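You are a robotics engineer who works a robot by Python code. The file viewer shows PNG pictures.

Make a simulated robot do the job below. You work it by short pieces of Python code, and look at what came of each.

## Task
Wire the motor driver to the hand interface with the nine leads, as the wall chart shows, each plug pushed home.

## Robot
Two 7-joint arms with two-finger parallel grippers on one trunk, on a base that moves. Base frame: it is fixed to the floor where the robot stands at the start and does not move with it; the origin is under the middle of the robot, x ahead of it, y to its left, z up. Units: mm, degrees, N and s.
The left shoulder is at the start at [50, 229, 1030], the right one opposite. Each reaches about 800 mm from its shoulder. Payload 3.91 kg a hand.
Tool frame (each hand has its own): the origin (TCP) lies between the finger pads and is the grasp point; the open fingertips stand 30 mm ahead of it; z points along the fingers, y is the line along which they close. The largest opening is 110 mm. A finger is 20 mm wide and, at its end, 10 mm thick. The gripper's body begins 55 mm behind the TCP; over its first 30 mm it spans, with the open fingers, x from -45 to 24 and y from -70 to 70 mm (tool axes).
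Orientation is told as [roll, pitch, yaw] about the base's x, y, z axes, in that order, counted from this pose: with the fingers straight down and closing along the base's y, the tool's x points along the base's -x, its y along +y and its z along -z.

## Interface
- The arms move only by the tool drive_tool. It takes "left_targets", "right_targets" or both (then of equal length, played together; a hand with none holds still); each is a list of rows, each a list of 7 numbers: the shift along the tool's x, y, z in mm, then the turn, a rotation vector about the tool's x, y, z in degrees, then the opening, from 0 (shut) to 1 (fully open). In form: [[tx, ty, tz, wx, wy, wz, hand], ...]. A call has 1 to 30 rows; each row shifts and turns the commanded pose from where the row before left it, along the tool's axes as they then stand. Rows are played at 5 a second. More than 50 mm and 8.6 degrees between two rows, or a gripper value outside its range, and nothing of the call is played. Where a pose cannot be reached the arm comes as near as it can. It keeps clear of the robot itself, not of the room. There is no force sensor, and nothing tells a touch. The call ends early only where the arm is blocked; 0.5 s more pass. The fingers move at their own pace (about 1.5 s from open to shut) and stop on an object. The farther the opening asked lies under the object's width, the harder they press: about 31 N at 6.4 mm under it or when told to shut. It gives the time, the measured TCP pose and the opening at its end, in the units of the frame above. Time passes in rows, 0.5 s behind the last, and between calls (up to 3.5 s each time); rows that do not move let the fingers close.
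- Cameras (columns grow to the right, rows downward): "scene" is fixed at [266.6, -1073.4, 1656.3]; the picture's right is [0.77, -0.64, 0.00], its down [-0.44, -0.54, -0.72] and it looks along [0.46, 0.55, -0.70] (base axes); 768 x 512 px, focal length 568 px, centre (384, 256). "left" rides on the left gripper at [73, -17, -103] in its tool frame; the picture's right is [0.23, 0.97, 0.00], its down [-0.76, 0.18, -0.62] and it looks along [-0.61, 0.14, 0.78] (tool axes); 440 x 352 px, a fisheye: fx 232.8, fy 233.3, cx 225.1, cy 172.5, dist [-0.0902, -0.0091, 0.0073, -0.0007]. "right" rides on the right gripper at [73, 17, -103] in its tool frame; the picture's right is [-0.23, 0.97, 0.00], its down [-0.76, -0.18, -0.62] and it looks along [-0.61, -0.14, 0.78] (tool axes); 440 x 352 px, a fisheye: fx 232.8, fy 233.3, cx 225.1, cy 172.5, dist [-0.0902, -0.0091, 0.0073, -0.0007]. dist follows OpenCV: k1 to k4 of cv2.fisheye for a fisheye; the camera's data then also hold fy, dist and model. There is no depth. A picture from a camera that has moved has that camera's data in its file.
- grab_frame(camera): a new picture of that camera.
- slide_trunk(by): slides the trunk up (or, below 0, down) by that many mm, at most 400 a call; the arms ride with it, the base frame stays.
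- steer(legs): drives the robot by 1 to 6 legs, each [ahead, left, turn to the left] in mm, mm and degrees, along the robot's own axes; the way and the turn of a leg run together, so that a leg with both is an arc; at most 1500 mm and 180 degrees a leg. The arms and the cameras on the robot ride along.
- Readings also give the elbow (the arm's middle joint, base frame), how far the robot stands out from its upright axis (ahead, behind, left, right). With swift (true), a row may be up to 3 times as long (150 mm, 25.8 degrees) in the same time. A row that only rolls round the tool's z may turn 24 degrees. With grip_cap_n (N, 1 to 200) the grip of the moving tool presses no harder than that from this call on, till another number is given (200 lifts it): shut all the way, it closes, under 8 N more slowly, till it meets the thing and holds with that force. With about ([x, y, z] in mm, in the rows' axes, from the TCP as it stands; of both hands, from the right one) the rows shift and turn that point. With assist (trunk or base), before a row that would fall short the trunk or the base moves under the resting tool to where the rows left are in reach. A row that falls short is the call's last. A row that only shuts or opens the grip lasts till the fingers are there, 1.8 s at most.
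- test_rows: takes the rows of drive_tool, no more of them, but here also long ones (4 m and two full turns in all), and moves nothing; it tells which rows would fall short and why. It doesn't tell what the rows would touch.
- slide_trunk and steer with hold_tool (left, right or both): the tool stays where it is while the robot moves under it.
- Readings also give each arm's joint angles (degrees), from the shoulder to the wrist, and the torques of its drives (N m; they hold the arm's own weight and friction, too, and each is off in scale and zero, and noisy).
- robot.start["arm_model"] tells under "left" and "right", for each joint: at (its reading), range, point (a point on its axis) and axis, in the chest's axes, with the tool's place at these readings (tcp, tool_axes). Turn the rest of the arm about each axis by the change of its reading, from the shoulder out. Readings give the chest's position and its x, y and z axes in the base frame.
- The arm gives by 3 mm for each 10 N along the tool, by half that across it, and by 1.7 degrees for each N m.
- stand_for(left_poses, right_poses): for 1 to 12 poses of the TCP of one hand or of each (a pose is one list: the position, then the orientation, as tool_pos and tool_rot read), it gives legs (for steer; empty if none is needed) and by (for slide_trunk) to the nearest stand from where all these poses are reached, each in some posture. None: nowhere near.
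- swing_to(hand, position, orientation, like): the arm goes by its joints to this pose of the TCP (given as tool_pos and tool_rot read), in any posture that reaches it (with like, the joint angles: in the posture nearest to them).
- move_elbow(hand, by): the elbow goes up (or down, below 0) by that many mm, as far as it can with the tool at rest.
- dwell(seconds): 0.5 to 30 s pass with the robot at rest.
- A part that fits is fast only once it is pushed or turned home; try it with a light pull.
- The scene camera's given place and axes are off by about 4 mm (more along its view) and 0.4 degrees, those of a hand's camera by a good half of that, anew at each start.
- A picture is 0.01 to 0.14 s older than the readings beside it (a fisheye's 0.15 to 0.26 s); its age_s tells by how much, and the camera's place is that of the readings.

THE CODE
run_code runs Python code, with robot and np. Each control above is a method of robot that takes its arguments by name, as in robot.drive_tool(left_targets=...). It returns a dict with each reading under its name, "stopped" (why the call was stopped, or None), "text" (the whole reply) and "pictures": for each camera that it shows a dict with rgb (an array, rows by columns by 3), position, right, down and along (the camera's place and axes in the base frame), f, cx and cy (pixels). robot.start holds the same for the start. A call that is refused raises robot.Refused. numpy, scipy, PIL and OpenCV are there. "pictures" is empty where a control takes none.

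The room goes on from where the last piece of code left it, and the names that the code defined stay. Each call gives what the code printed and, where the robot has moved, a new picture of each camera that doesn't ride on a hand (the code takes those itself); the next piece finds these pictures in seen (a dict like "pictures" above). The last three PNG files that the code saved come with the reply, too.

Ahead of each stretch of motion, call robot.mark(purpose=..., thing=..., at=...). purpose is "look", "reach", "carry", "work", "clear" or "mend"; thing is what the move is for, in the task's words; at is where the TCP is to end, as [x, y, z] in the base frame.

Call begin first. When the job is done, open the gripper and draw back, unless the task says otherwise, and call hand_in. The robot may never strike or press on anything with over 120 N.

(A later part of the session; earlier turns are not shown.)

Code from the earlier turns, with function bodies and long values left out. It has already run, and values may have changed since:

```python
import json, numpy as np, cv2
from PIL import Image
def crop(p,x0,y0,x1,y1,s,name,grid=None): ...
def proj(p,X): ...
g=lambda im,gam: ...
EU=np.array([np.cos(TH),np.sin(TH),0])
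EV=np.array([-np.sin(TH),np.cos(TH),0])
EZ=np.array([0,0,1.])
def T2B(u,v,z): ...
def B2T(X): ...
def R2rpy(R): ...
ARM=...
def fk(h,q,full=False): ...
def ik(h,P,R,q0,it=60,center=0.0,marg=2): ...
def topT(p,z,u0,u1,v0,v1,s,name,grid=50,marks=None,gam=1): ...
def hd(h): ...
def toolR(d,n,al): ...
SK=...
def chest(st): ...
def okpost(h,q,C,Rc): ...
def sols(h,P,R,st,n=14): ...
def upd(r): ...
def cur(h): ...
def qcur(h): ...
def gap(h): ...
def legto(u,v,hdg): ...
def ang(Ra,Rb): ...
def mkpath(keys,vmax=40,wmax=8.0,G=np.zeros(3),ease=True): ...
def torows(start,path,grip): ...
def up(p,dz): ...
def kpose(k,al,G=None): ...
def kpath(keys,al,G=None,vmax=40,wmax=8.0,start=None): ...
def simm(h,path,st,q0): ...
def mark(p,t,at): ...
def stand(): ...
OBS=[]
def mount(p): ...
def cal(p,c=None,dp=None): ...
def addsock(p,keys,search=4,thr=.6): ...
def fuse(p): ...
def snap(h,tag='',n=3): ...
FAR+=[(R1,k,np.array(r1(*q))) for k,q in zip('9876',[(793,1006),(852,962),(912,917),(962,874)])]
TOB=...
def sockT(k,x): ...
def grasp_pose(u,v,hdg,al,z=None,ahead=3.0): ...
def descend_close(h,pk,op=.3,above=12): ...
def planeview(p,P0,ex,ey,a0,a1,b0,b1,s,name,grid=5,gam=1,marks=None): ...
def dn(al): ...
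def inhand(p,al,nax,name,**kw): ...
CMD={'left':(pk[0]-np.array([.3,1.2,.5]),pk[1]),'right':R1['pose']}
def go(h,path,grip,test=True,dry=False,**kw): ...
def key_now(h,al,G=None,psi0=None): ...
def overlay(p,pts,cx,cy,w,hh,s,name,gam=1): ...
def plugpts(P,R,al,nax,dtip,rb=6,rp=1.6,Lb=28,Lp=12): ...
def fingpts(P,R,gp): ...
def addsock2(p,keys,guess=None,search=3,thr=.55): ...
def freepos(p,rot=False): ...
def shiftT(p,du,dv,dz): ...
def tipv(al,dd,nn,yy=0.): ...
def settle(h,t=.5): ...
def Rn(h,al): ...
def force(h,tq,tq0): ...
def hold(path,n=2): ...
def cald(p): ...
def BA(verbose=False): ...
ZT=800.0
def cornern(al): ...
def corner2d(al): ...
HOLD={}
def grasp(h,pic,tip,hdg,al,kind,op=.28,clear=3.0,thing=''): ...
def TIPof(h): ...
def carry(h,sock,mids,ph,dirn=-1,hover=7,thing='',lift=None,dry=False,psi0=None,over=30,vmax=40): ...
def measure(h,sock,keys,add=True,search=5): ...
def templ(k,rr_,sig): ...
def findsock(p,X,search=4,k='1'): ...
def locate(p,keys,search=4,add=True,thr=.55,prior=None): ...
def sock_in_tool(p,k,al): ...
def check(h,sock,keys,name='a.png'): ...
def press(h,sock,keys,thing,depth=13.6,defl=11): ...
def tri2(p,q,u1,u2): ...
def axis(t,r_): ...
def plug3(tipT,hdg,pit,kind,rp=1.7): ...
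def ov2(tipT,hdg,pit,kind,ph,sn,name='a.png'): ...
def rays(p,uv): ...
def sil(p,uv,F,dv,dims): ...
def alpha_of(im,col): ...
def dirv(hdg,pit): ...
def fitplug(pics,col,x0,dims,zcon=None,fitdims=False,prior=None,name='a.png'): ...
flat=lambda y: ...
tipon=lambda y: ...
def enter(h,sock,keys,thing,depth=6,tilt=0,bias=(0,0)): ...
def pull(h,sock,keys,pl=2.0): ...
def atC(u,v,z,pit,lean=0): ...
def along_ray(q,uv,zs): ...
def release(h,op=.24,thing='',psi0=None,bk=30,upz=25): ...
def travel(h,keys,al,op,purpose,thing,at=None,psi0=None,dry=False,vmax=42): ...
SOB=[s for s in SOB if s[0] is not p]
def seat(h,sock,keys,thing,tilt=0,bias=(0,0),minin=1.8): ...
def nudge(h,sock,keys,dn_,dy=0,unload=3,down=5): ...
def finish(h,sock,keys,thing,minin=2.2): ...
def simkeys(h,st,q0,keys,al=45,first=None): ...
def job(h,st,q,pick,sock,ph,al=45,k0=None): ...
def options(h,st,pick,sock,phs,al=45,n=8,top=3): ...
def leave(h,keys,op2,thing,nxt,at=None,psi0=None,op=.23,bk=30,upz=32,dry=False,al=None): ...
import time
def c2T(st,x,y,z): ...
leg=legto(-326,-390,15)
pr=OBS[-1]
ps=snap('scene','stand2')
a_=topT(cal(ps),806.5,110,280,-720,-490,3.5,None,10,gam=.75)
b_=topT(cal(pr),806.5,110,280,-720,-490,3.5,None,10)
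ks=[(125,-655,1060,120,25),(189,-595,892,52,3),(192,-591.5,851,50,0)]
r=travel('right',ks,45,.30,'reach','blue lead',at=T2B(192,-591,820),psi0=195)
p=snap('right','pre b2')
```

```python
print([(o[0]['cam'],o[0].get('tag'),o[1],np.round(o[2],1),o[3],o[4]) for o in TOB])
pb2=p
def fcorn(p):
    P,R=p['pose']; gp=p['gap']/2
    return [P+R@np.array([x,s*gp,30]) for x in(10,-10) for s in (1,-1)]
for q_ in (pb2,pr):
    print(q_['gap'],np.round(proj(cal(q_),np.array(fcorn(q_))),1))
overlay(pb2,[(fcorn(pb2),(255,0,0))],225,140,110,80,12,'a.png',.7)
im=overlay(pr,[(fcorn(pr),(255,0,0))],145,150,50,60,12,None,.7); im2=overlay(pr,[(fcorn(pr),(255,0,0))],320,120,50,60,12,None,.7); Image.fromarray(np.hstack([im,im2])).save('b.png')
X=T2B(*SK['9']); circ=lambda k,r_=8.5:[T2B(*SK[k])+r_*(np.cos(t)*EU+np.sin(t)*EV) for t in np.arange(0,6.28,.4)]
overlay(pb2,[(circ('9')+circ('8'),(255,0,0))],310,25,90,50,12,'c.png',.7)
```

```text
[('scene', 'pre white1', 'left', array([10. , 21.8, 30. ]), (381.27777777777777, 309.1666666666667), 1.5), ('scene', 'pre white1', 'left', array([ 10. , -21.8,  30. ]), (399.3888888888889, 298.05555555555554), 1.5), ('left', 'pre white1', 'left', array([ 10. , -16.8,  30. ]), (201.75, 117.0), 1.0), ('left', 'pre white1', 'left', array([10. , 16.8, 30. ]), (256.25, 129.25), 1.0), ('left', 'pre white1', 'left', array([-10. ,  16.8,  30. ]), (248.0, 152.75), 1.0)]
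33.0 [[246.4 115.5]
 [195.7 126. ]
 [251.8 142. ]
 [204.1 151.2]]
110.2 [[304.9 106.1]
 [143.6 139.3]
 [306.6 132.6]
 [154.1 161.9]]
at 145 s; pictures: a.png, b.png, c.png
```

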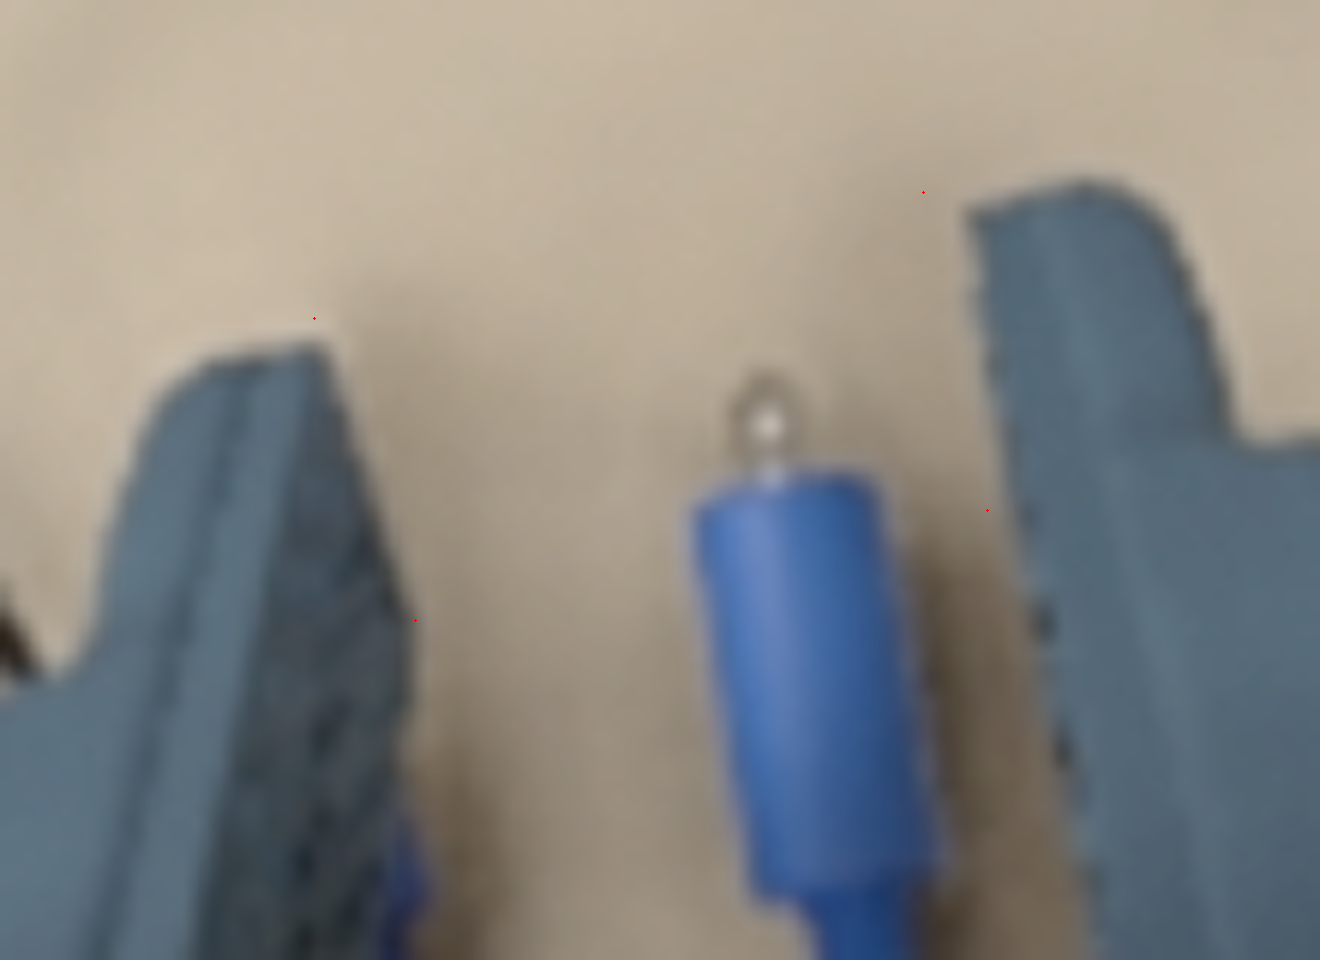

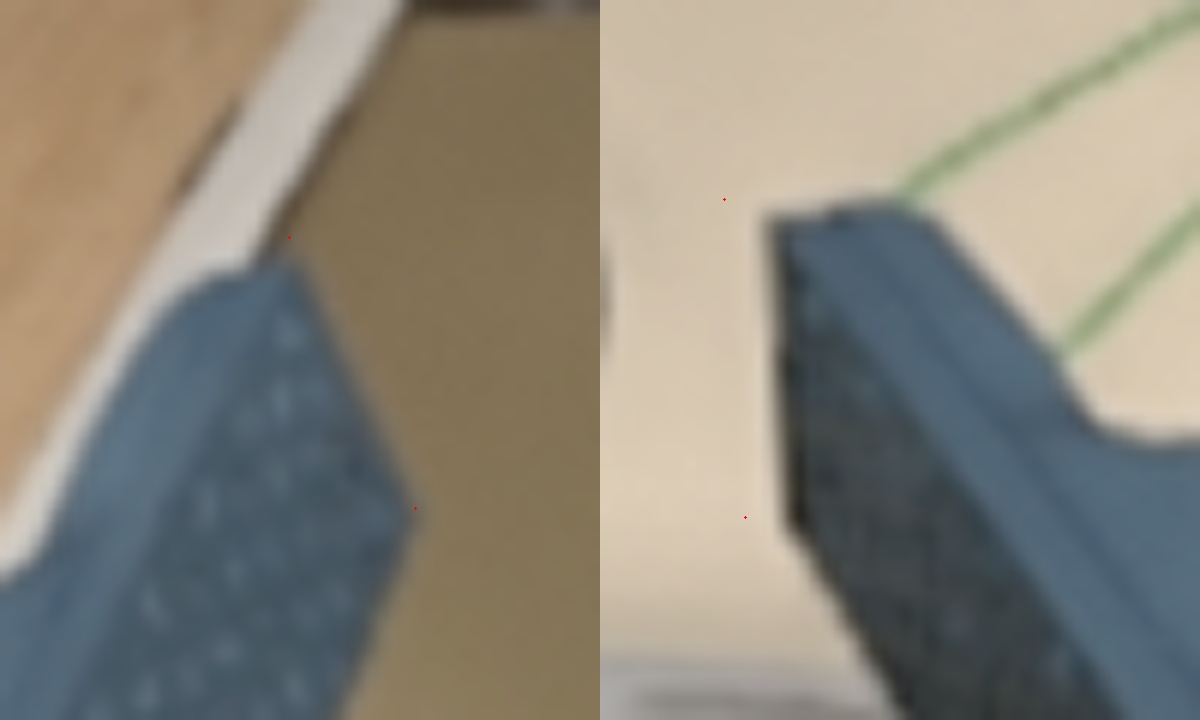

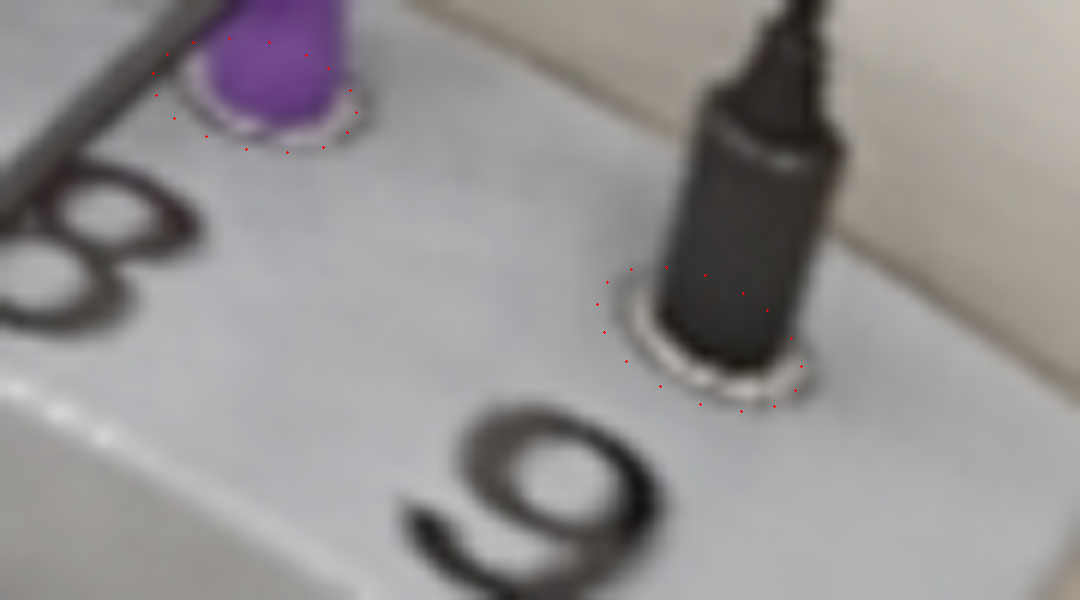

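```python
for q_,lst in ((pb2,[((10,1),(249.9,117.)),((10,-1),(196.3,128.25)),((-10,-1),(204.,150.75))]),(pr,[((10,-1),(143.9,140.75)),((-10,-1),(154.1,162.4)),((10,1),(308.25,107.4)),((-10,1),(310.2,133.25))])):
    for (x_,s_),uv in lst: TOB.append((q_,'right',np.array([x_,s_*(q_['gap']/2+1.0),30.]),uv,1.0))
for k_,dd in (('9',(1.35,.1)),('8',(1.5,-.4))): FAR.append((pb2,k_,proj(cal(pb2),T2B(*SK[k_]))+dd))
uv,sc_,o_=findsock(pr,T2B(*SK['5']),4,'5'); print(uv,sc_,o_)
if sc_>.55: FAR.append((pr,'5',uv))
t0=time.time(); BA(True); print(time.time()-t0)
topT(cald(pb2),806.5,170,220,-620,-565,16,'a.png',5)
```

```text
[319.35 166.55] 0.11129765788007163 [0.37 3.71]
tool scene (10, 21.85, 30) [0.64 1.28]
tool scene (10, -21.85, 30) [0.37 0.83]
tool left (10, -16.85, 30) [1.44 0.2 ]
tool left (10, 16.85, 30) [-1.61 -1.35]
tool left (-10, 16.85, 30) [-1.79  0.09]
tool right [10.  17.5 30. ] [ 0.07 -0.83]
tool right [ 10.  -17.5  30. ] [-0.29 -0.99]
tool right [-10.  -17.5  30. ] [0.39 1.65]
tool right [ 10.  -56.1  30. ] [-0.17 -0.35]
tool right [-10.  -56.1  30. ] [0.18 0.6 ]
tool right [10.  56.1 30. ] [-0.05 -0.39]
tool right [-10.   56.1  30. ] [-0.52  0.17]
scene [-2.53  2.13  0.91  0.01 -0.19  0.29] +- [3.08 2.91 1.98 0.14 0.15 0.12]
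left [-1.15 -0.31  0.23 -0.05  0.26  0.21] +- [0.29 0.29 0.27 0.07 0.06 0.04]
right [-0.86 -0.36  1.43 -0.22  0.02 -0.15] +- [0.45 0.55 0.79 0.17 0.12 0.13]
geo [ 339.16 -247.16  839.92  454.17 -246.93  874.41   42.05   -0.17   -0.15  806.31] +- [0.31 0.37 0.28 0.46 0.49 0.37 0.05 0.06 0.08 0.5 ]
hover F[ 0.  -0.5 -0.1] hover 6[-0.3  0.7 -1. ] hover H[-0.3  0.5  0.1] pre black[ 0.2 -0.2  0.2] hover 9[-0.   0.3 -0.1] st1[ 0.4 -0.1  0.1] st1[-0.  -0.1 -0.1] pre b2[-0.2 -0.1 -0.2] None[0.1 0.2 0.1] None[-0.1  0.1 -0.2]
12.93966269493103
at 145 s; pictures: a.png
```

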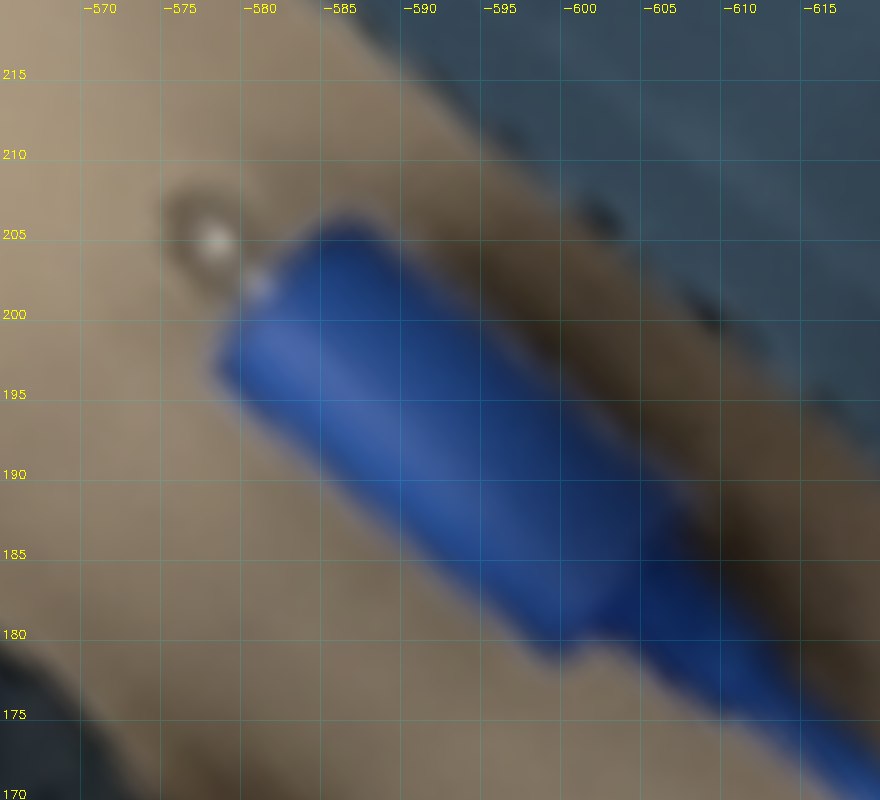

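```python
THICK=dict(rb=6.5,Lp=9.0,Lb=26)
def grasp(h,pic,tip,hdg,al,kind,op=.30,clear=3.0,thing='',dz=.5,zax=None):
    dt=corner2d(al)+clear+kind['Lp']; nax=cornern(al)-kind['rb']
    R=toolR(hd(hdg),-EZ,al); P=T2B(tip[0],tip[1],ZT+kind['rb']-.4+dz)-R@tipv(al,dt,nax)
    off=pic['pose'][0]+pic.get('dp',np.zeros(6))[:3]-CMD[h][0]
    Roff=pic['pose'][1]@CMD[h][1].T
    pk=(P-off,Roff.T@R)
    mark('reach',thing,P)
    path=mkpath([CMD[h],up(pk,14),pk],vmax=22,wmax=5); n_=len(path)
    r=go(h,path+[pk,pk,pk],[op]*(n_+1)+[0,0])
    if r is None: return None
    p=snap(h,'grip'); P,R=p['pose']; cz=(P+R@np.array([-10,0,30]))[2]
    HOLD[h]=dict(al=al,kind=kind,d=dt,n=nax+np.clip(cz-ZT-.3,-.6,3),y=0.,pic=p); print('corner z',cz.round(2),'chest',r['chest axes'][2],'n',HOLD[h]['n'],'d',dt)
    inhand(p,al,HOLD[h]['n'],'a.png'); return r
r=grasp('right',pb2,(207.5,-575.7),48.6,45,THICK,thing='blue lead'); crop(HOLD['right']['pic'],120,60,340,230,5,'b.png',20)
```

```text
t=147.4 rows=7 errT=[-0.4  0.1 -0.3] ang=0.22 gap=12.8 q=[-51. 111.   7. 114. -39.  -4. -55.] tq=[6.59, 5.99, 3.15, 0.31, -0.07, -0.6, -0.08]
corner z 800.08 chest [0.0, 0.0, 1.0] n 21.562606171526745 d 40.2842712474619
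at 147 s; pictures: scene, a.png, b.png
```

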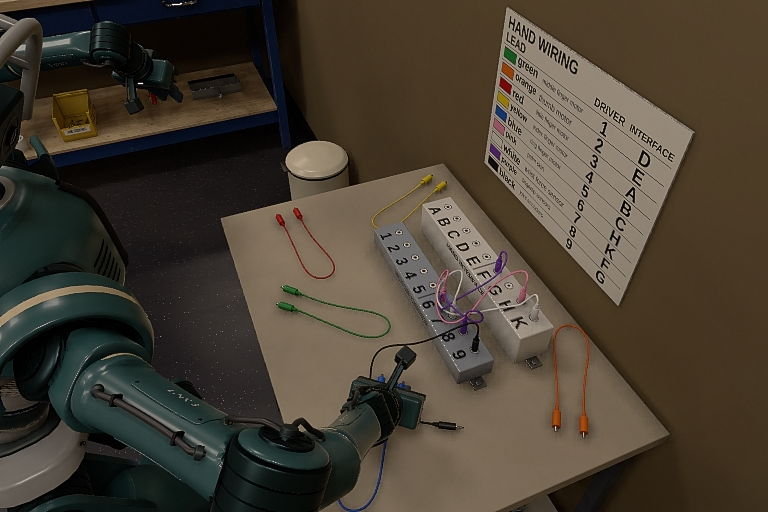

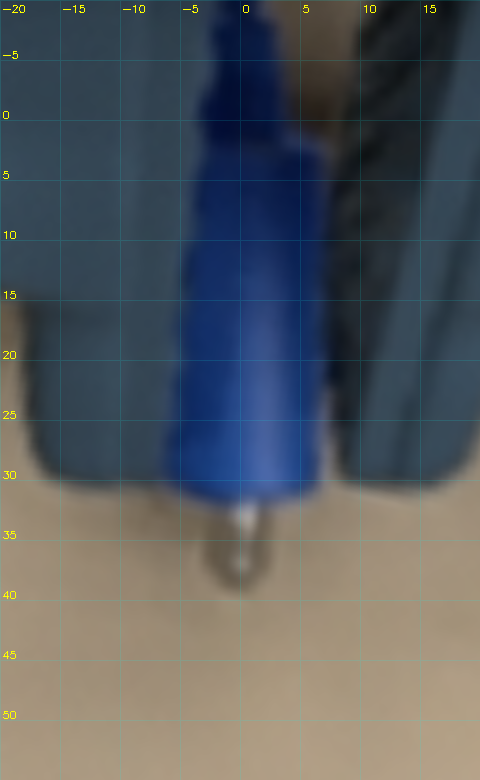

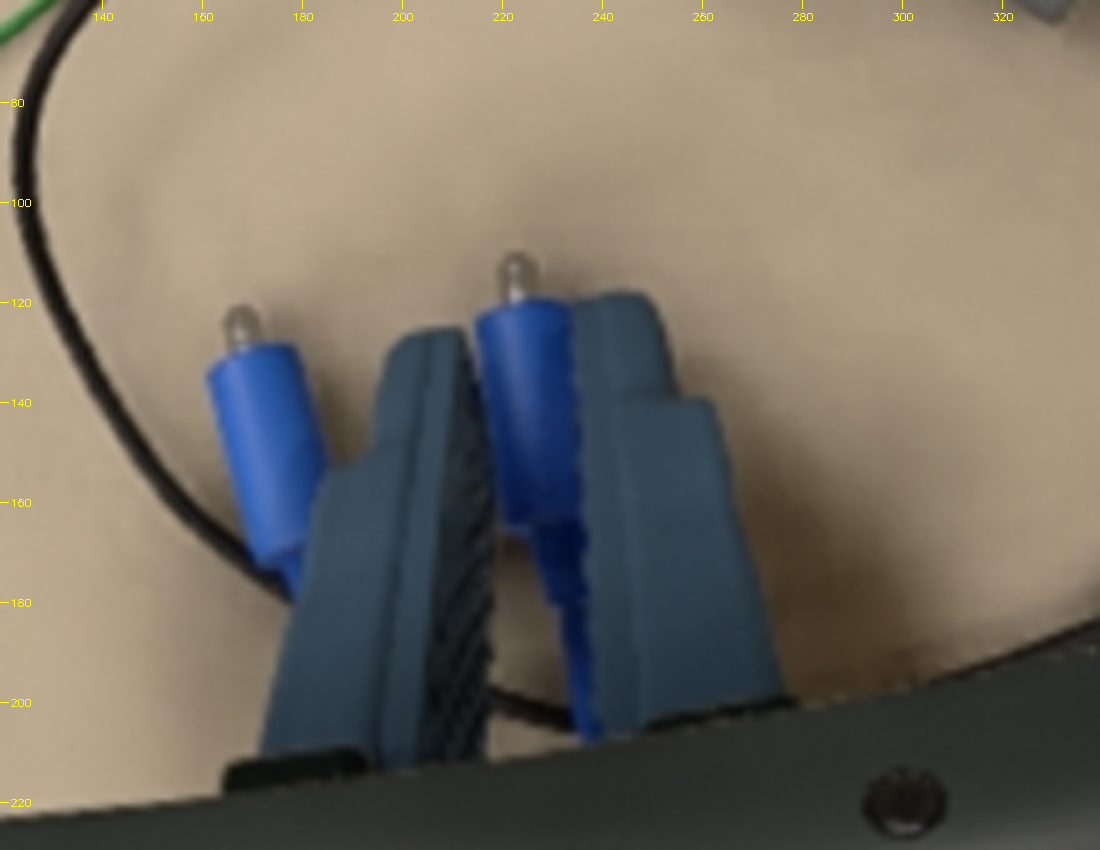

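```python
THICK['Lp']=8.5
HOLD['right'].update(d=39.3,n=21.5,y=.2)
mids=[(245,-525,895,105,38),(305,-445,905,165,78)]
carry('right','5',mids,15,dirn=1,hover=9,psi0=48,thing='blue lead',dry=True)
H=HOLD['right']; T=TIPof('right'); k0=key_now('right',45,T,48); s=SK['5']
path=kpath([k0,(k0[0],k0[1],k0[2]+35,k0[3]+4,6)]+mids+[(s[0],s[1],s[2]+30,195,90),(s[0],s[1],s[2]+9,195,90)],45,T)
q=qcur('right')
for i in range(0,len(path),2):
    o=simm('right',path[i:i+2],stand(),q); q=o['q']; print(o)
t=robot.test_rows(right_targets=torows(CMD['right'],path,0)); print(t['text'])
```

```text
{'m': 2, 'e': np.float64(24.6), 'ok': True, 'jump': 10, 'q': array([-64., 145.,  52.,  88., -81.,  70., -73.])}
TEST: right hand would fall short: row 14, 15, 16, 17, 24 (row 14: joint 1, 2 at its end (1 is at the shoulder); short by 8.0 mm and 4.0 degrees; another posture of the arm reaches the last pose; with assist the robot looks for a place from which the rows are in reach)
{'m': 22, 'e': np.float64(0.0), 'ok': True, 'jump': 9, 'q': array([-38., 122.,  -0., 113., -36.,  10., -51.])}
{'m': 21, 'e': np.float64(0.0), 'ok': True, 'jump': 10, 'q': array([-40., 126.,   9., 106., -41.,  29., -50.])}
{'m': 17, 'e': np.float64(0.0), 'ok': True, 'jump': 8, 'q': array([-47., 130.,  21.,  97., -44.,  44., -56.])}
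{'m': 10, 'e': np.float64(0.0), 'ok': True, 'jump': 6, 'q': array([-53., 137.,  30.,  89., -47.,  55., -64.])}
{'m': 4, 'e': np.float64(0.0), 'ok': True, 'jump': 4, 'q': array([-58., 143.,  36.,  84., -53.,  62., -69.])}
{'m': 2, 'e': np.float64(0.5), 'ok': True, 'jump': 9, 'q': array([-64., 145.,  48.,  82., -68.,  70., -71.])}
{'m': 2, 'e': np.float64(24.4), 'ok': True, 'jump': 7, 'q': array([-64., 145.,  52.,  88., -81.,  70., -73.])}
{'m': 2, 'e': np.float64(33.3), 'ok': True, 'jump': 6, 'q': array([-64., 145.,  53.,  91., -87.,  69., -75.])}
{'m': 2, 'e': np.float64(43.1), 'ok': True, 'jump': 12, 'q': array([-64., 145.,  53.,  96., -99.,  65., -78.])}
{'m': 2, 'e': np.float64(41.9), 'ok': True, 'jump': 10, 'q': array([ -64.,  145.,   51.,   99., -109.,   59.,  -83.])}
{'m': 2, 'e': np.float64(35.3), 'ok': True, 'jump': 10, 'q': array([ -64.,  145.,   48.,  101., -119.,   49.,  -87.])}
{'m': 2, 'e': np.float64(44.1), 'ok': True, 'jump': 15, 'q': array([ -64.,  145.,   39.,  100., -133.,   34.,  -85.])}
right hand would fall short: row 14, 15, 16, 17, 24 (row 14: joint 1, 2 at its end (1 is at the shoulder); short by 8.0 mm and 4.0 degrees; another posture of the arm reaches the last pose; with assist the robot looks for a place from which the rows are in reach)
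at 147 s; pictures: scene
```

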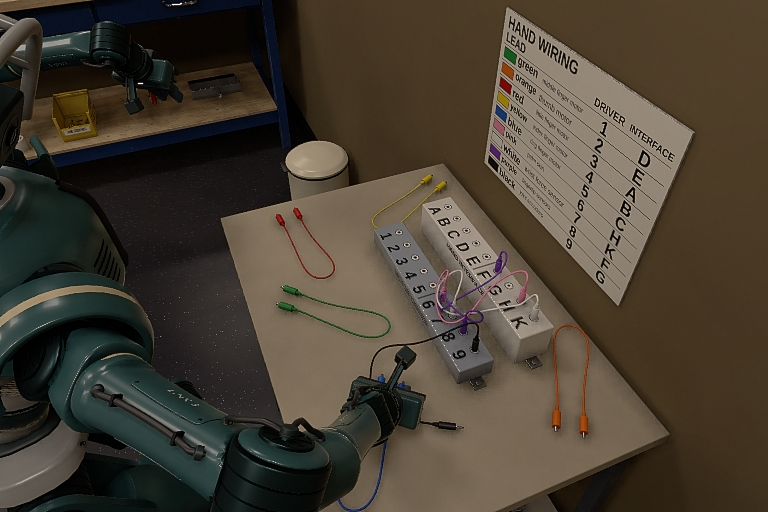

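```python
def jpath(h,qa,qb,st,G,n=11):
    C,Rc=chest(st); out=[]
    for t_ in np.linspace(0,1,n):
        p_,r_=fk(h,qa+(qb-qa)*t_); P=C+Rc@p_; R=Rc@r_; out.append(np.r_[B2T(P+R@G),np.degrees(np.arcsin(-R[2,2]))])
    return np.array(out)
st=stand(); C,Rc=chest(st); qa=qcur('right')
kl=(k0[0]+8,k0[1]+8,k0[2]+60,k0[3]+8,10); pa=kpose(kl,45,T)
qa,e=ik('right',Rc.T@(pa[0]-C),Rc.T@pa[1],qa,it=40,center=0); print('lift q',qa.round(),e)
for kt in [(250,-520,915,105,38),(290,-465,925,150,65),(325,-428,925,185,85)]:
    pt_=kpose(kt,45,T)
    S=sols('right',*pt_,st,12); done=[]
    for m,q in S:
        if q[5]<0 or q[1]>90 or any(np.abs(q-x).max()<8 for x in done): continue
        done.append(q); print(kt,round(m),q.round()); print(jpath('right',qa,q,st,T,7).round().astype(int).tolist())
```

```text
lift q [-36. 125.   1. 112. -32.  13. -52.] 0.017351760950500943
(250, -520, 915, 105, 38) 30 [ 96.  50. -95.  83. -80.  85. -58.]
[[215, -568, 868, 55], [225, -655, 892, 53], [214, -680, 878, 51], [206, -644, 852, 50], [207, -581, 843, 52], [219, -530, 861, 63], [250, -520, 915, 83]]
(290, -465, 925, 150, 65) 30 [ 101.   34. -104.   83. -100.   85.  -86.]
[[215, -568, 868, 55], [220, -658, 880, 53], [204, -664, 846, 51], [196, -599, 811, 51], [200, -516, 803, 58], [227, -466, 832, 76], [290, -465, 925, 70]]
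(290, -465, 925, 150, 65) 2 [  53.  -19.   14.   83.  139.  113. -155.]
[[215, -568, 868, 55], [237, -549, 994, 22], [236, -596, 1176, -27], [201, -764, 1264, -82], [202, -894, 1143, -34], [273, -782, 953, 23], [290, -465, 925, 70]]
(325, -428, 925, 185, 85) 39 [  96.   39. -102.   96. -125.   68. -104.]
[[215, -568, 868, 55], [216, -650, 878, 53], [203, -659, 846, 52], [201, -604, 810, 53], [218, -525, 801, 58], [259, -461, 832, 64], [325, -428, 925, 50]]
at 147 s; pictures: none, as the robot has not moved
```

```python
A_=ARM['right']; print(A_.keys()); print(np.round(A_['pt'][:4]),np.round(A_['ax'][:3],2) if 'ax' in A_ else '')
def gamma(q):
    p_,r_,pts,axs=fk('right',q,True); S_=pts[1]; w=pts[5]-S_; el=pts[3]-S_; lat=axs[0]*np.sign(-axs[0][1])
    an=lambda a,b:np.degrees(np.arccos(a@b/np.linalg.norm(a)/np.linalg.norm(b)))
    return an(lat,w).round(1),an(axs[2]*np.sign(axs[2]@el),w).round(1)
print(gamma(qcur('right')),gamma(qa))
res=[]
for kl in [(k0[0]+8,k0[1]+8,k0[2]+60,k0[3]+8,10),(k0[0],k0[1]+3,k0[2]+55,k0[3],0),(k0[0]-12,k0[1]-5,k0[2]+55,k0[3],3)]:
  pa=kpose(kl,45,T); qa,e=ik('right',Rc.T@(pa[0]-C),Rc.T@pa[1],qcur('right'),it=40,center=0.1); print(np.round(kl),qa.round(),gamma(qa))
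  for kt in [(225,-550,890,70,15),(235,-535,900,85,25),(215,-545,900,80,20),(245,-520,910,105,35)]:
    pt_=kpose(kt,45,T)
    for q1,q2 in [(-30,60),(0,60),(-40,45),(20,70),(-10,40)]:
        q0=qa.copy(); q0[:3]=q1,q2,qa[0]+qa[2]-q1; q0[4:]=-100,55,-40
        q,e=ik('right',Rc.T@(pt_[0]-C),Rc.T@pt_[1],q0,it=60,center=0)
        if e>1 or q[1]>85 or not okpost('right',q,C,Rc): continue
        J=jpath('right',qa,q,st,T,11)[:,:3]; L=np.linspace(J[0],J[-1],11); dev=np.linalg.norm(J-L,axis=1).max()
        res.append((dev,J[:,2].min(),np.round(kl),kt,qa.round(),q.round()))
res.sort(key=lambda t:t[0])
for x in res[:10]: print(x)
```

```text
dict_keys(['at', 'rng', 'pt', 'ax', 'tcp', 'Rt'])
[[  50. -165.    0.]
 [  50. -229.    0.]
 [  40. -310.   44.]
 [  34. -495.  159.]] [[ 0.   -1.    0.  ]
 [-0.98  0.   -0.21]
 [-0.1  -0.87  0.48]]
(np.float64(60.6), np.float64(55.6)) (np.float64(62.4), np.float64(54.8))
[ 215. -568.  868.   56.   10.] [-36. 124.   2. 112. -37.  14. -47.] (np.float64(62.4), np.float64(54.8))
[ 207. -573.  863.   48.    0.] [-33. 116.  -5. 119. -35.  -1. -53.] (np.float64(59.3), np.float64(57.9))
[ 195. -581.  863.   48.    3.] [-29. 119. -10. 121. -34.   0. -52.] (np.float64(58.5), np.float64(58.8))
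(np.float64(28.542373555760477), np.float64(862.6266016099651), array([ 195., -581.,  863.,   48.,    3.]), (225, -550, 890, 70, 15), array([-29., 119., -10., 121., -34.,   0., -52.]), array([ 30.,  59., -19., 104., -98.,  84., -31.]))
(np.float64(28.671927845832958), np.float64(862.6266016099651), array([ 195., -581.,  863.,   48.,    3.]), (215, -545, 900, 80, 20), array([-29., 119., -10., 121., -34.,   0., -52.]), array([ 38.,  56., -23., 101., -98.,  93., -38.]))
(np.float64(28.717671372985503), np.float64(862.6266016099651), array([ 195., -581.,  863.,   48.,    3.]), (225, -550, 890, 70, 15), array([-29., 119., -10., 121., -34.,   0., -52.]), array([ 31.,  60., -21., 104., -97.,  82., -30.]))
(np.float64(28.74013301999279), np.float64(862.6266016099651), array([ 195., -581.,  863.,   48.,    3.]), (215, -545, 900, 80, 20), array([-29., 119., -10., 121., -34.,   0., -52.]), array([ 38.,  56., -24., 101., -98.,  93., -38.]))
(np.float64(28.825393993767054), np.float64(862.6266016099651), array([ 195., -581.,  863.,   48.,    3.]), (225, -550, 890, 70, 15), array([-29., 119., -10., 121., -34.,   0., -52.]), array([ 31.,  60., -21., 104., -97.,  82., -30.]))
(np.float64(28.950284477897394), np.float64(862.6266016099651), array([ 195., -581.,  863.,   48.,    3.]), (215, -545, 900, 80, 20), array([-29., 119., -10., 121., -34.,   0., -52.]), array([ 39.,  57., -24., 101., -97.,  92., -37.]))
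(np.float64(29.232761413822775), np.float64(862.6266016099651), array([ 195., -581.,  863.,   48.,    3.]), (225, -550, 890, 70, 15), array([-29., 119., -10., 121., -34.,   0., -52.]), array([ 32.,  61., -24., 104., -96.,  80., -30.]))
(np.float64(29.681585064380904), np.float64(862.6266016099651), array([ 195., -581.,  863.,   48.,    3.]), (215, -545, 900, 80, 20), array([-29., 119., -10., 121., -34.,   0., -52.]), array([ 40.,  58., -27., 101., -96.,  91., -37.]))
(np.float64(30.121787161199045), np.float64(862.6266082496053), array([ 207., -573.,  863.,   48.,    0.]), (225, -550, 890, 70, 15), array([-33., 116.,  -5., 119., -35.,  -1., -53.]), array([ 30.,  59., -19., 104., -98.,  84., -31.]))
(np.float64(30.259830879825536), np.float64(862.6266082496053), array([ 207., -573.,  863.,   48.,    0.]), (225, -550, 890, 70, 15), array([-33., 116.,  -5., 119., -35.,  -1., -53.]), array([ 31.,  59., -20., 104., -98.,  83., -30.]))
at 147 s; pictures: none, as the robot has not moved
```

```python
kl=(k0[0],k0[1]+3,k0[2]+58,k0[3]+2,2); pa=kpose(kl,45,T); qa,e=ik('right',Rc.T@(pa[0]-C),Rc.T@pa[1],qcur('right'),it=40,center=0.1)
kt=(225,-550,892,70,15); pt_=kpose(kt,45,T); s=SK['5']
rest=[kt,(262,-505,900,120,45),(310,-442,903,170,80),(s[0],s[1],s[2]+30,195,90),(s[0],s[1],s[2]+9,195,90)]
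for q0 in ([30,59,-19,104,-98,84,-31],[45,66,-40,104,-95,70,-30],[55,70,-55,104,-90,60,-30],[70,70,-75,104,-90,55,-30]):
    q,e=ik('right',Rc.T@(pt_[0]-C),Rc.T@pt_[1],np.array(q0,float),it=60,center=0)
    J=jpath('right',qa,q,st,T,7); print(q.round(),round(e,2),J.round().astype(int).tolist()); print('   ',simm('right',kpath(rest,45,T),st,q))
```

```text
[ 30.  59. -19. 104. -98.  84. -30.] 0.02 [[207, -573, 866, 47], [203, -581, 885, 45], [198, -586, 893, 45], [196, -586, 892, 47], [200, -580, 887, 50], [210, -568, 885, 54], [225, -550, 892, 60]]
    {'m': 22, 'e': np.float64(0.0), 'ok': True, 'jump': 10, 'q': array([  86.,   40., -104.,   94., -140.,   54., -105.])}
[ 43.  69. -40. 104. -90.  72. -30.] 0.01 [[207, -573, 866, 47], [208, -593, 885, 46], [204, -602, 891, 46], [201, -601, 889, 47], [203, -590, 885, 50], [211, -571, 884, 54], [225, -550, 892, 60]]
    {'m': 24, 'e': np.float64(0.0), 'ok': True, 'jump': 8, 'q': array([  86.,   40., -104.,   94., -140.,   54., -105.])}
[ 55.  72. -56. 104. -85.  67. -30.] 0.01 [[207, -573, 866, 47], [210, -601, 885, 46], [207, -614, 891, 46], [204, -611, 888, 47], [205, -595, 883, 49], [211, -572, 883, 53], [225, -550, 892, 60]]
    {'m': 24, 'e': np.float64(0.0), 'ok': True, 'jump': 7, 'q': array([  86.,   40., -104.,   94., -140.,   54., -105.])}
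[ 70.  74. -74. 104. -81.  62. -31.] 0.03 [[207, -573, 866, 47], [212, -612, 886, 46], [209, -628, 890, 46], [205, -621, 885, 46], [205, -599, 880, 48], [211, -571, 881, 52], [225, -550, 892, 60]]
    {'m': 24, 'e': np.float64(0.0), 'ok': True, 'jump': 7, 'q': array([  86.,   40., -104.,   94., -140.,   54., -105.])}
at 147 s; pictures: none, as the robot has not moved
```

```python
def swing(h,pose_,like):
    r=upd(robot.swing_to(hand=h,position=[float(x) for x in pose_[0]],orientation=[float(x) for x in R2rpy(pose_[1])],like=[float(x) for x in like]))
    P,R=cur(h); print('swing t',r['time'],'err',(P-pose_[0]).round(1),round(ang(R,pose_[1]),2),'q',qcur(h).round(),'gap',gap(h)); CMD[h]=pose_ if np.linalg.norm(P-pose_[0])<2.5 else (P,R); return r
mark('carry','blue lead',kpose(rest[-1],45,T)[0])
r=go('right',kpath([k0,(k0[0],k0[1]+1,k0[2]+30,k0[3],0),kl],45,T,vmax=26),0)
r=swing('right',pt_,[43,69,-40,104,-90,72,-30])
if qcur('right')[1]<88:
    r=go('right',hold(kpath(rest,45,T)),0)
    if r: p=measure('right','5',['3','4','5'],search=4.2)
```

```text
t=148.6 rows=4 errT=[-0.6 -1.9  0.1] ang=0.31 gap=12.8 q=[-31. 117.  -6. 118. -35.   3. -52.] tq=[6.13, 8.27, 3.23, -0.34, -0.02, -0.65, -0.03]
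swing t 151.8 err [ 0.  -0.2 -0. ] 0.26 q [ 43.  69. -39. 104. -89.  72. -29.] gap 12.8
t=156.5 rows=22 errT=[ 0.1  1.8 -1. ] ang=0.00 gap=12.4 q=[  72.   41.  -84.   94. -144.   60. -115.] tq=[11.9, 1.2, 4.69, 0.95, -0.49, -0.61, -0.05]
3:0.82 4:0.83 5:0.79 dpT [-0.99  0.14  0.27] maxres px 0.14
tip-socket [-0.39  1.92  8.42]
at 157 s; pictures: scene, a.png, b.png
```

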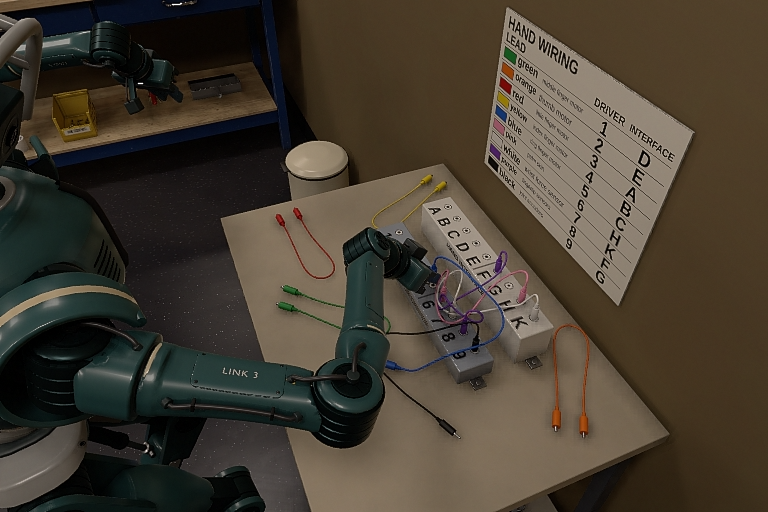

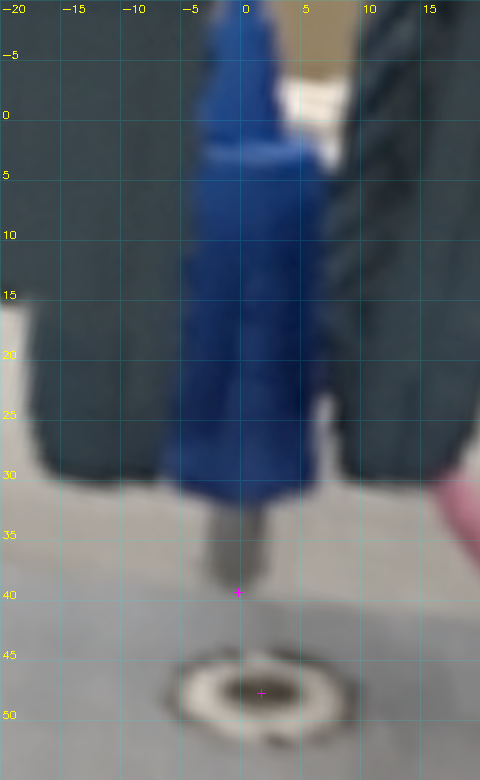

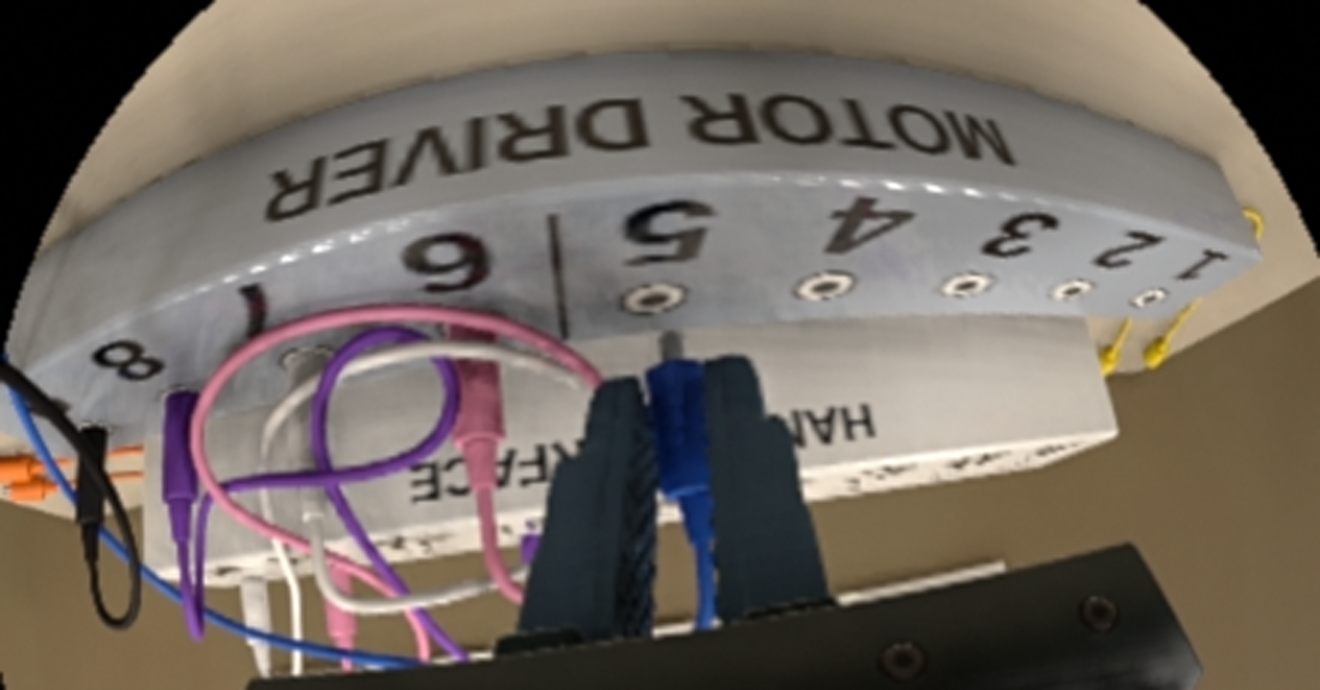

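```python
p5=HOLD['right']['hov']; SOB[:]=[o for o in SOB if o[0] is not p5]
locate(p5,['1','2','3','4','5'],2.4,add=True); BA()
P,R=p5['pose']; print('tip-socket',B2T(P+p5['dp'][:3]+R@TIPof('right'))-SK['5'])
inhand(p5,45,21.5,'a.png',gam=.75)
ps=snap('scene','hover5'); crop(g(ps['rgb'],.7),370,230,560,450,6,'b.png',20)
```

```text
1:0.68 2:0.69 3:0.82 4:0.83 5:0.79 dpT [-1.07  0.13  0.27] maxres px 0.19
scene [-2.72  2.14  1.09  0.02 -0.17  0.29] +- [3.08 2.91 1.96 0.14 0.15 0.12]
left [-1.15 -0.31  0.26 -0.06  0.26  0.22] +- [0.29 0.28 0.26 0.07 0.06 0.04]
right [-0.82 -0.25  0.75 -0.23  0.03 -0.19] +- [0.41 0.51 0.58 0.16 0.11 0.08]
geo [ 339.24 -247.22  839.92  454.23 -247.01  874.43   42.04   -0.18   -0.16  806.31] +- [0.3  0.35 0.26 0.46 0.49 0.36 0.05 0.06 0.08 0.5 ]
hover 6[-0.3  0.7 -1. ] hover H[-0.3  0.5  0.1] pre black[ 0.2 -0.2  0.2] hover 9[-0.   0.4 -0.1] hover 5[-0.3  0.3  0.1] st1[ 0.4 -0.   0.1] st1[-0.  -0.2 -0.1] pre b2[-0.3 -0.  -0.4] None[0.1 0.2 0. ] None[-0.1  0.1 -0.2]
tip-socket [0.24 1.97 8.23]
at 157 s; pictures: a.png, b.png
```

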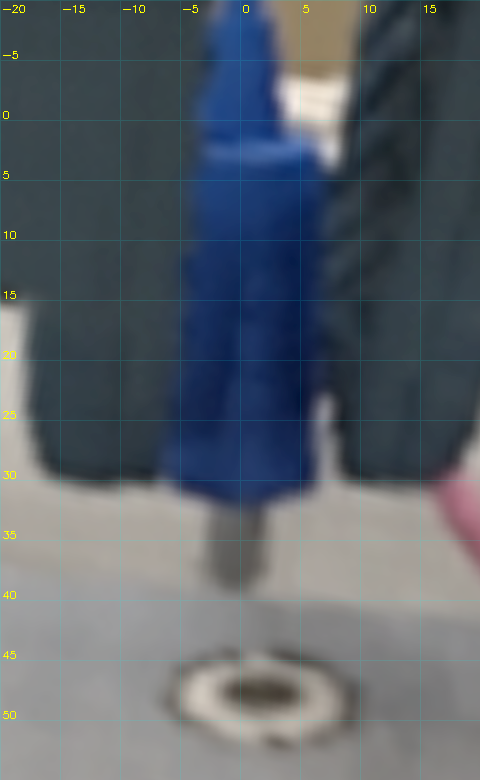

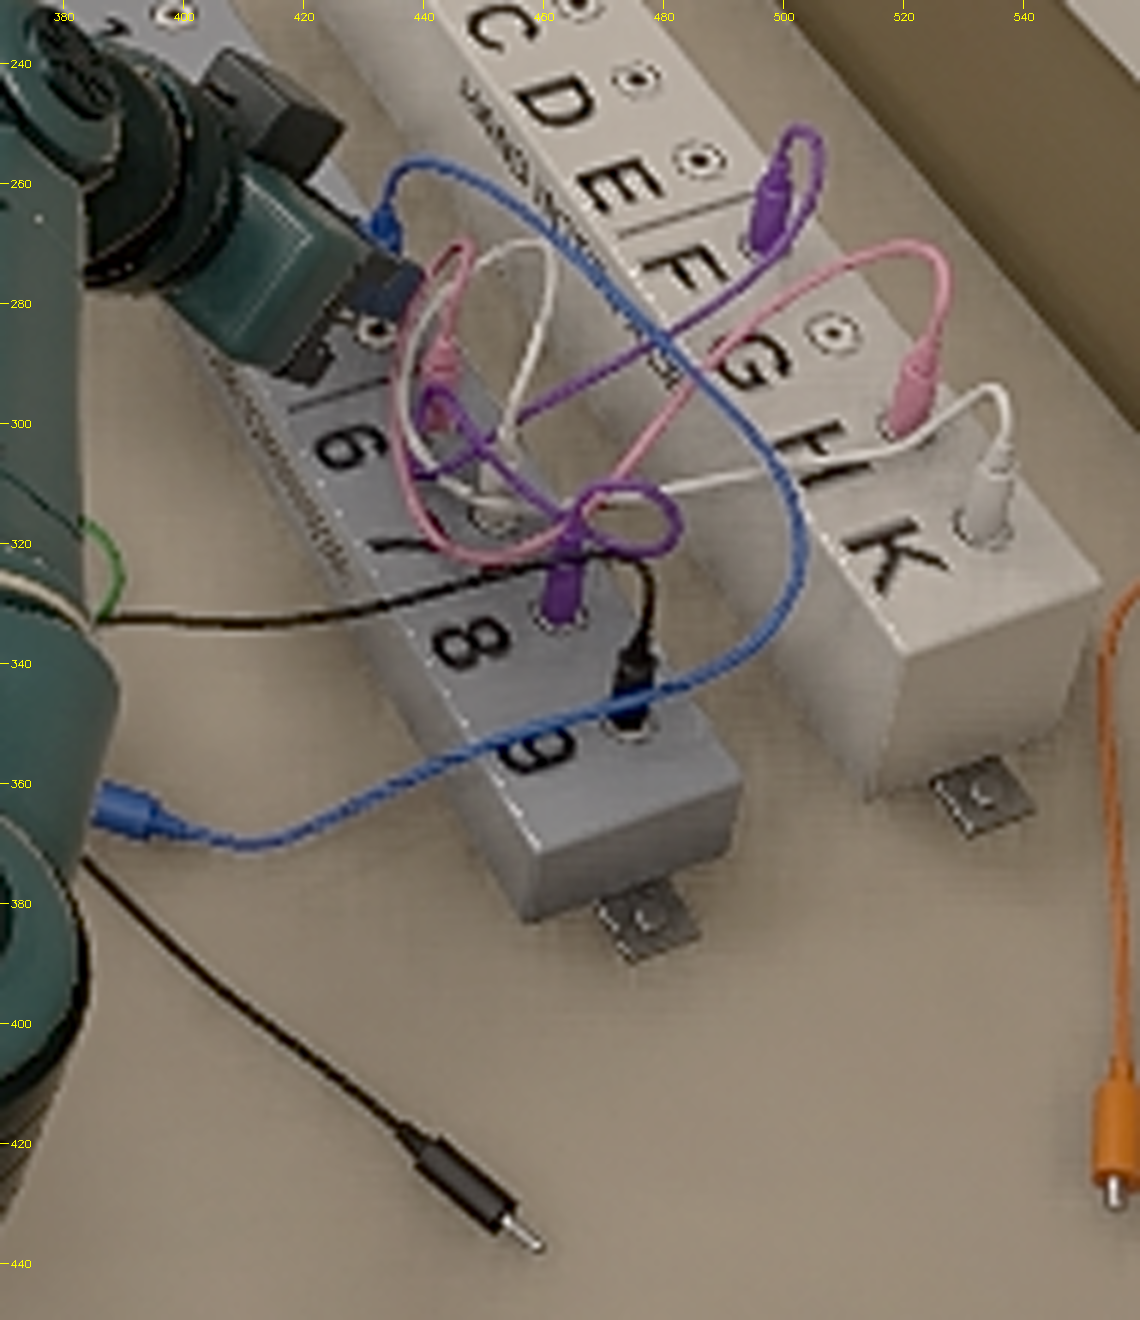

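```python
HOLD['right'].update(d=39.3,y=.35)
ok=seat('right','5',['1','2','3','4'],'blue lead'); print(ok)
```

```text
t=158.0 rows=7 errT=[0.5 1.6 2.1] ang=0.68 gap=12.6 q=[  71.   41.  -85.   94. -146.   59. -114.] tq=[9.8, 2.53, 3.58, 0.69, -0.14, 0.49, -0.03]
1:0.57 2:0.63 3:0.79 4:0.77 dpT [-0.04 -0.07 -0.46] maxres px 0.17
tip-socket [ 0.63  0.09 -2.17] deflT [ 0.4 -0.2  2.6] F [5.3 3.4 0.3] chest [-2.  2.] sock(d,n,y) [37.12 20.89  0.44]
t=159.1 rows=5 errT=[0.2 1.  9.6] ang=1.21 gap=12.5 q=[  70.   41.  -85.   93. -147.   58. -113.] tq=[5.86, 2.61, 1.08, 0.04, 0.68, 1.06, -0.01]
1:0.54 2:0.55 3:0.69 4:0.69 dpT [-0.49  0.67 -1.27] maxres px 0.1
tip-socket [ 0.7   0.19 -9.99] deflT [-0.1 -0.2  9.1] F [6.2 4.  6.2] chest [-14.   6.] sock(d,n,y) [29.3  20.96  0.39]
t=160.0 rows=4 errT=[ 0.7  1.1 -1.2] ang=0.60 gap=12.5 q=[  70.   41.  -85.   93. -146.   58. -114.] tq=[12.41, 3.24, 4.66, 1.07, -0.65, 0.66, -0.06]
1:0.54 2:0.57 3:0.71 4:0.73 dpT [-0.08 -0.5  -0.82] maxres px 0.06
tip-socket [ 0.6   0.08 -9.98] deflT [ 0.5 -0.2 -1.6] F [ 7.7  5.  -4.8] chest [8. 1.] sock(d,n,y) [29.32 20.9   0.48]
moved out by 0.01
True
at 160 s; pictures: scene, a.png, b.png
```

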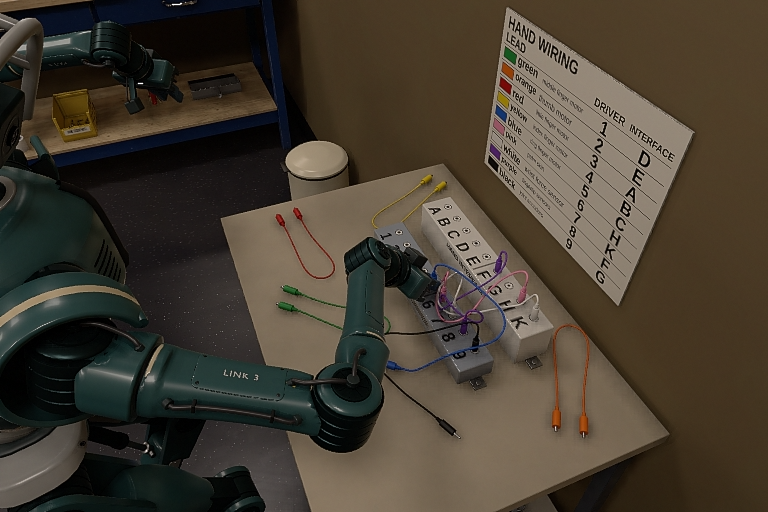

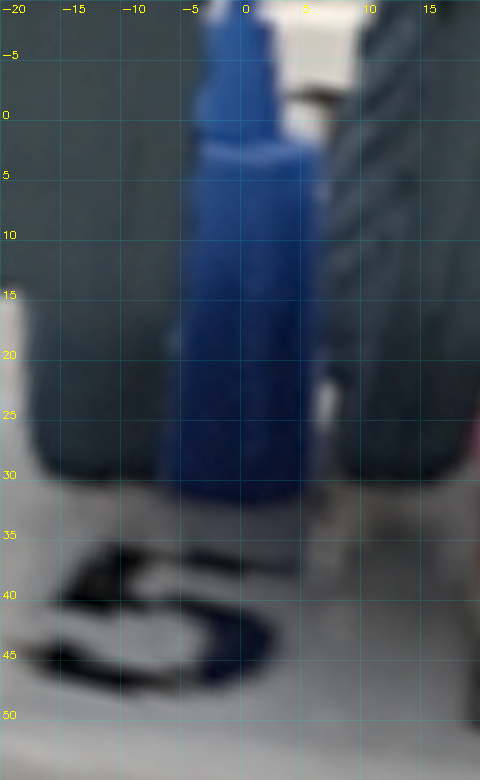

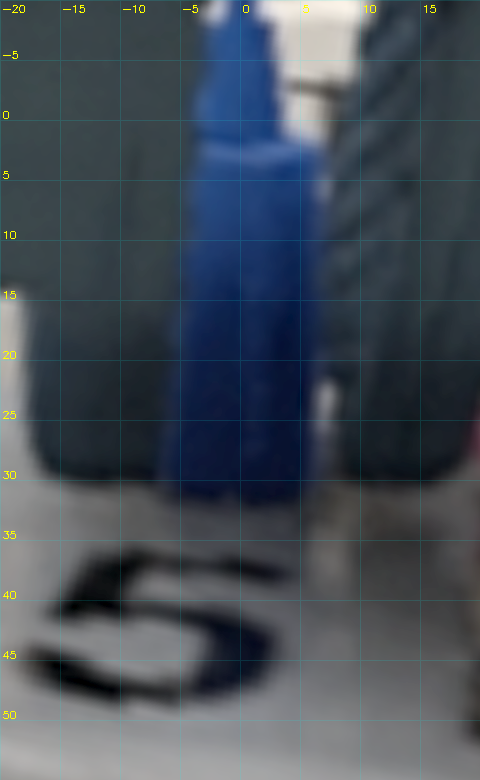

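```python
THICK=dict(rb=6.5,Lp=10.0,Lb=27)
ps=snap('scene','in5'); topT(cal(ps),806.5,140,300,-740,-470,4.5,'a.png',10,gam=.7)
p=HOLD['right']['last']; crop(g(p['rgb'],.75),0,0,440,230,3,'b.png',20)
```

```text
at 160 s; pictures: a.png, b.png
```

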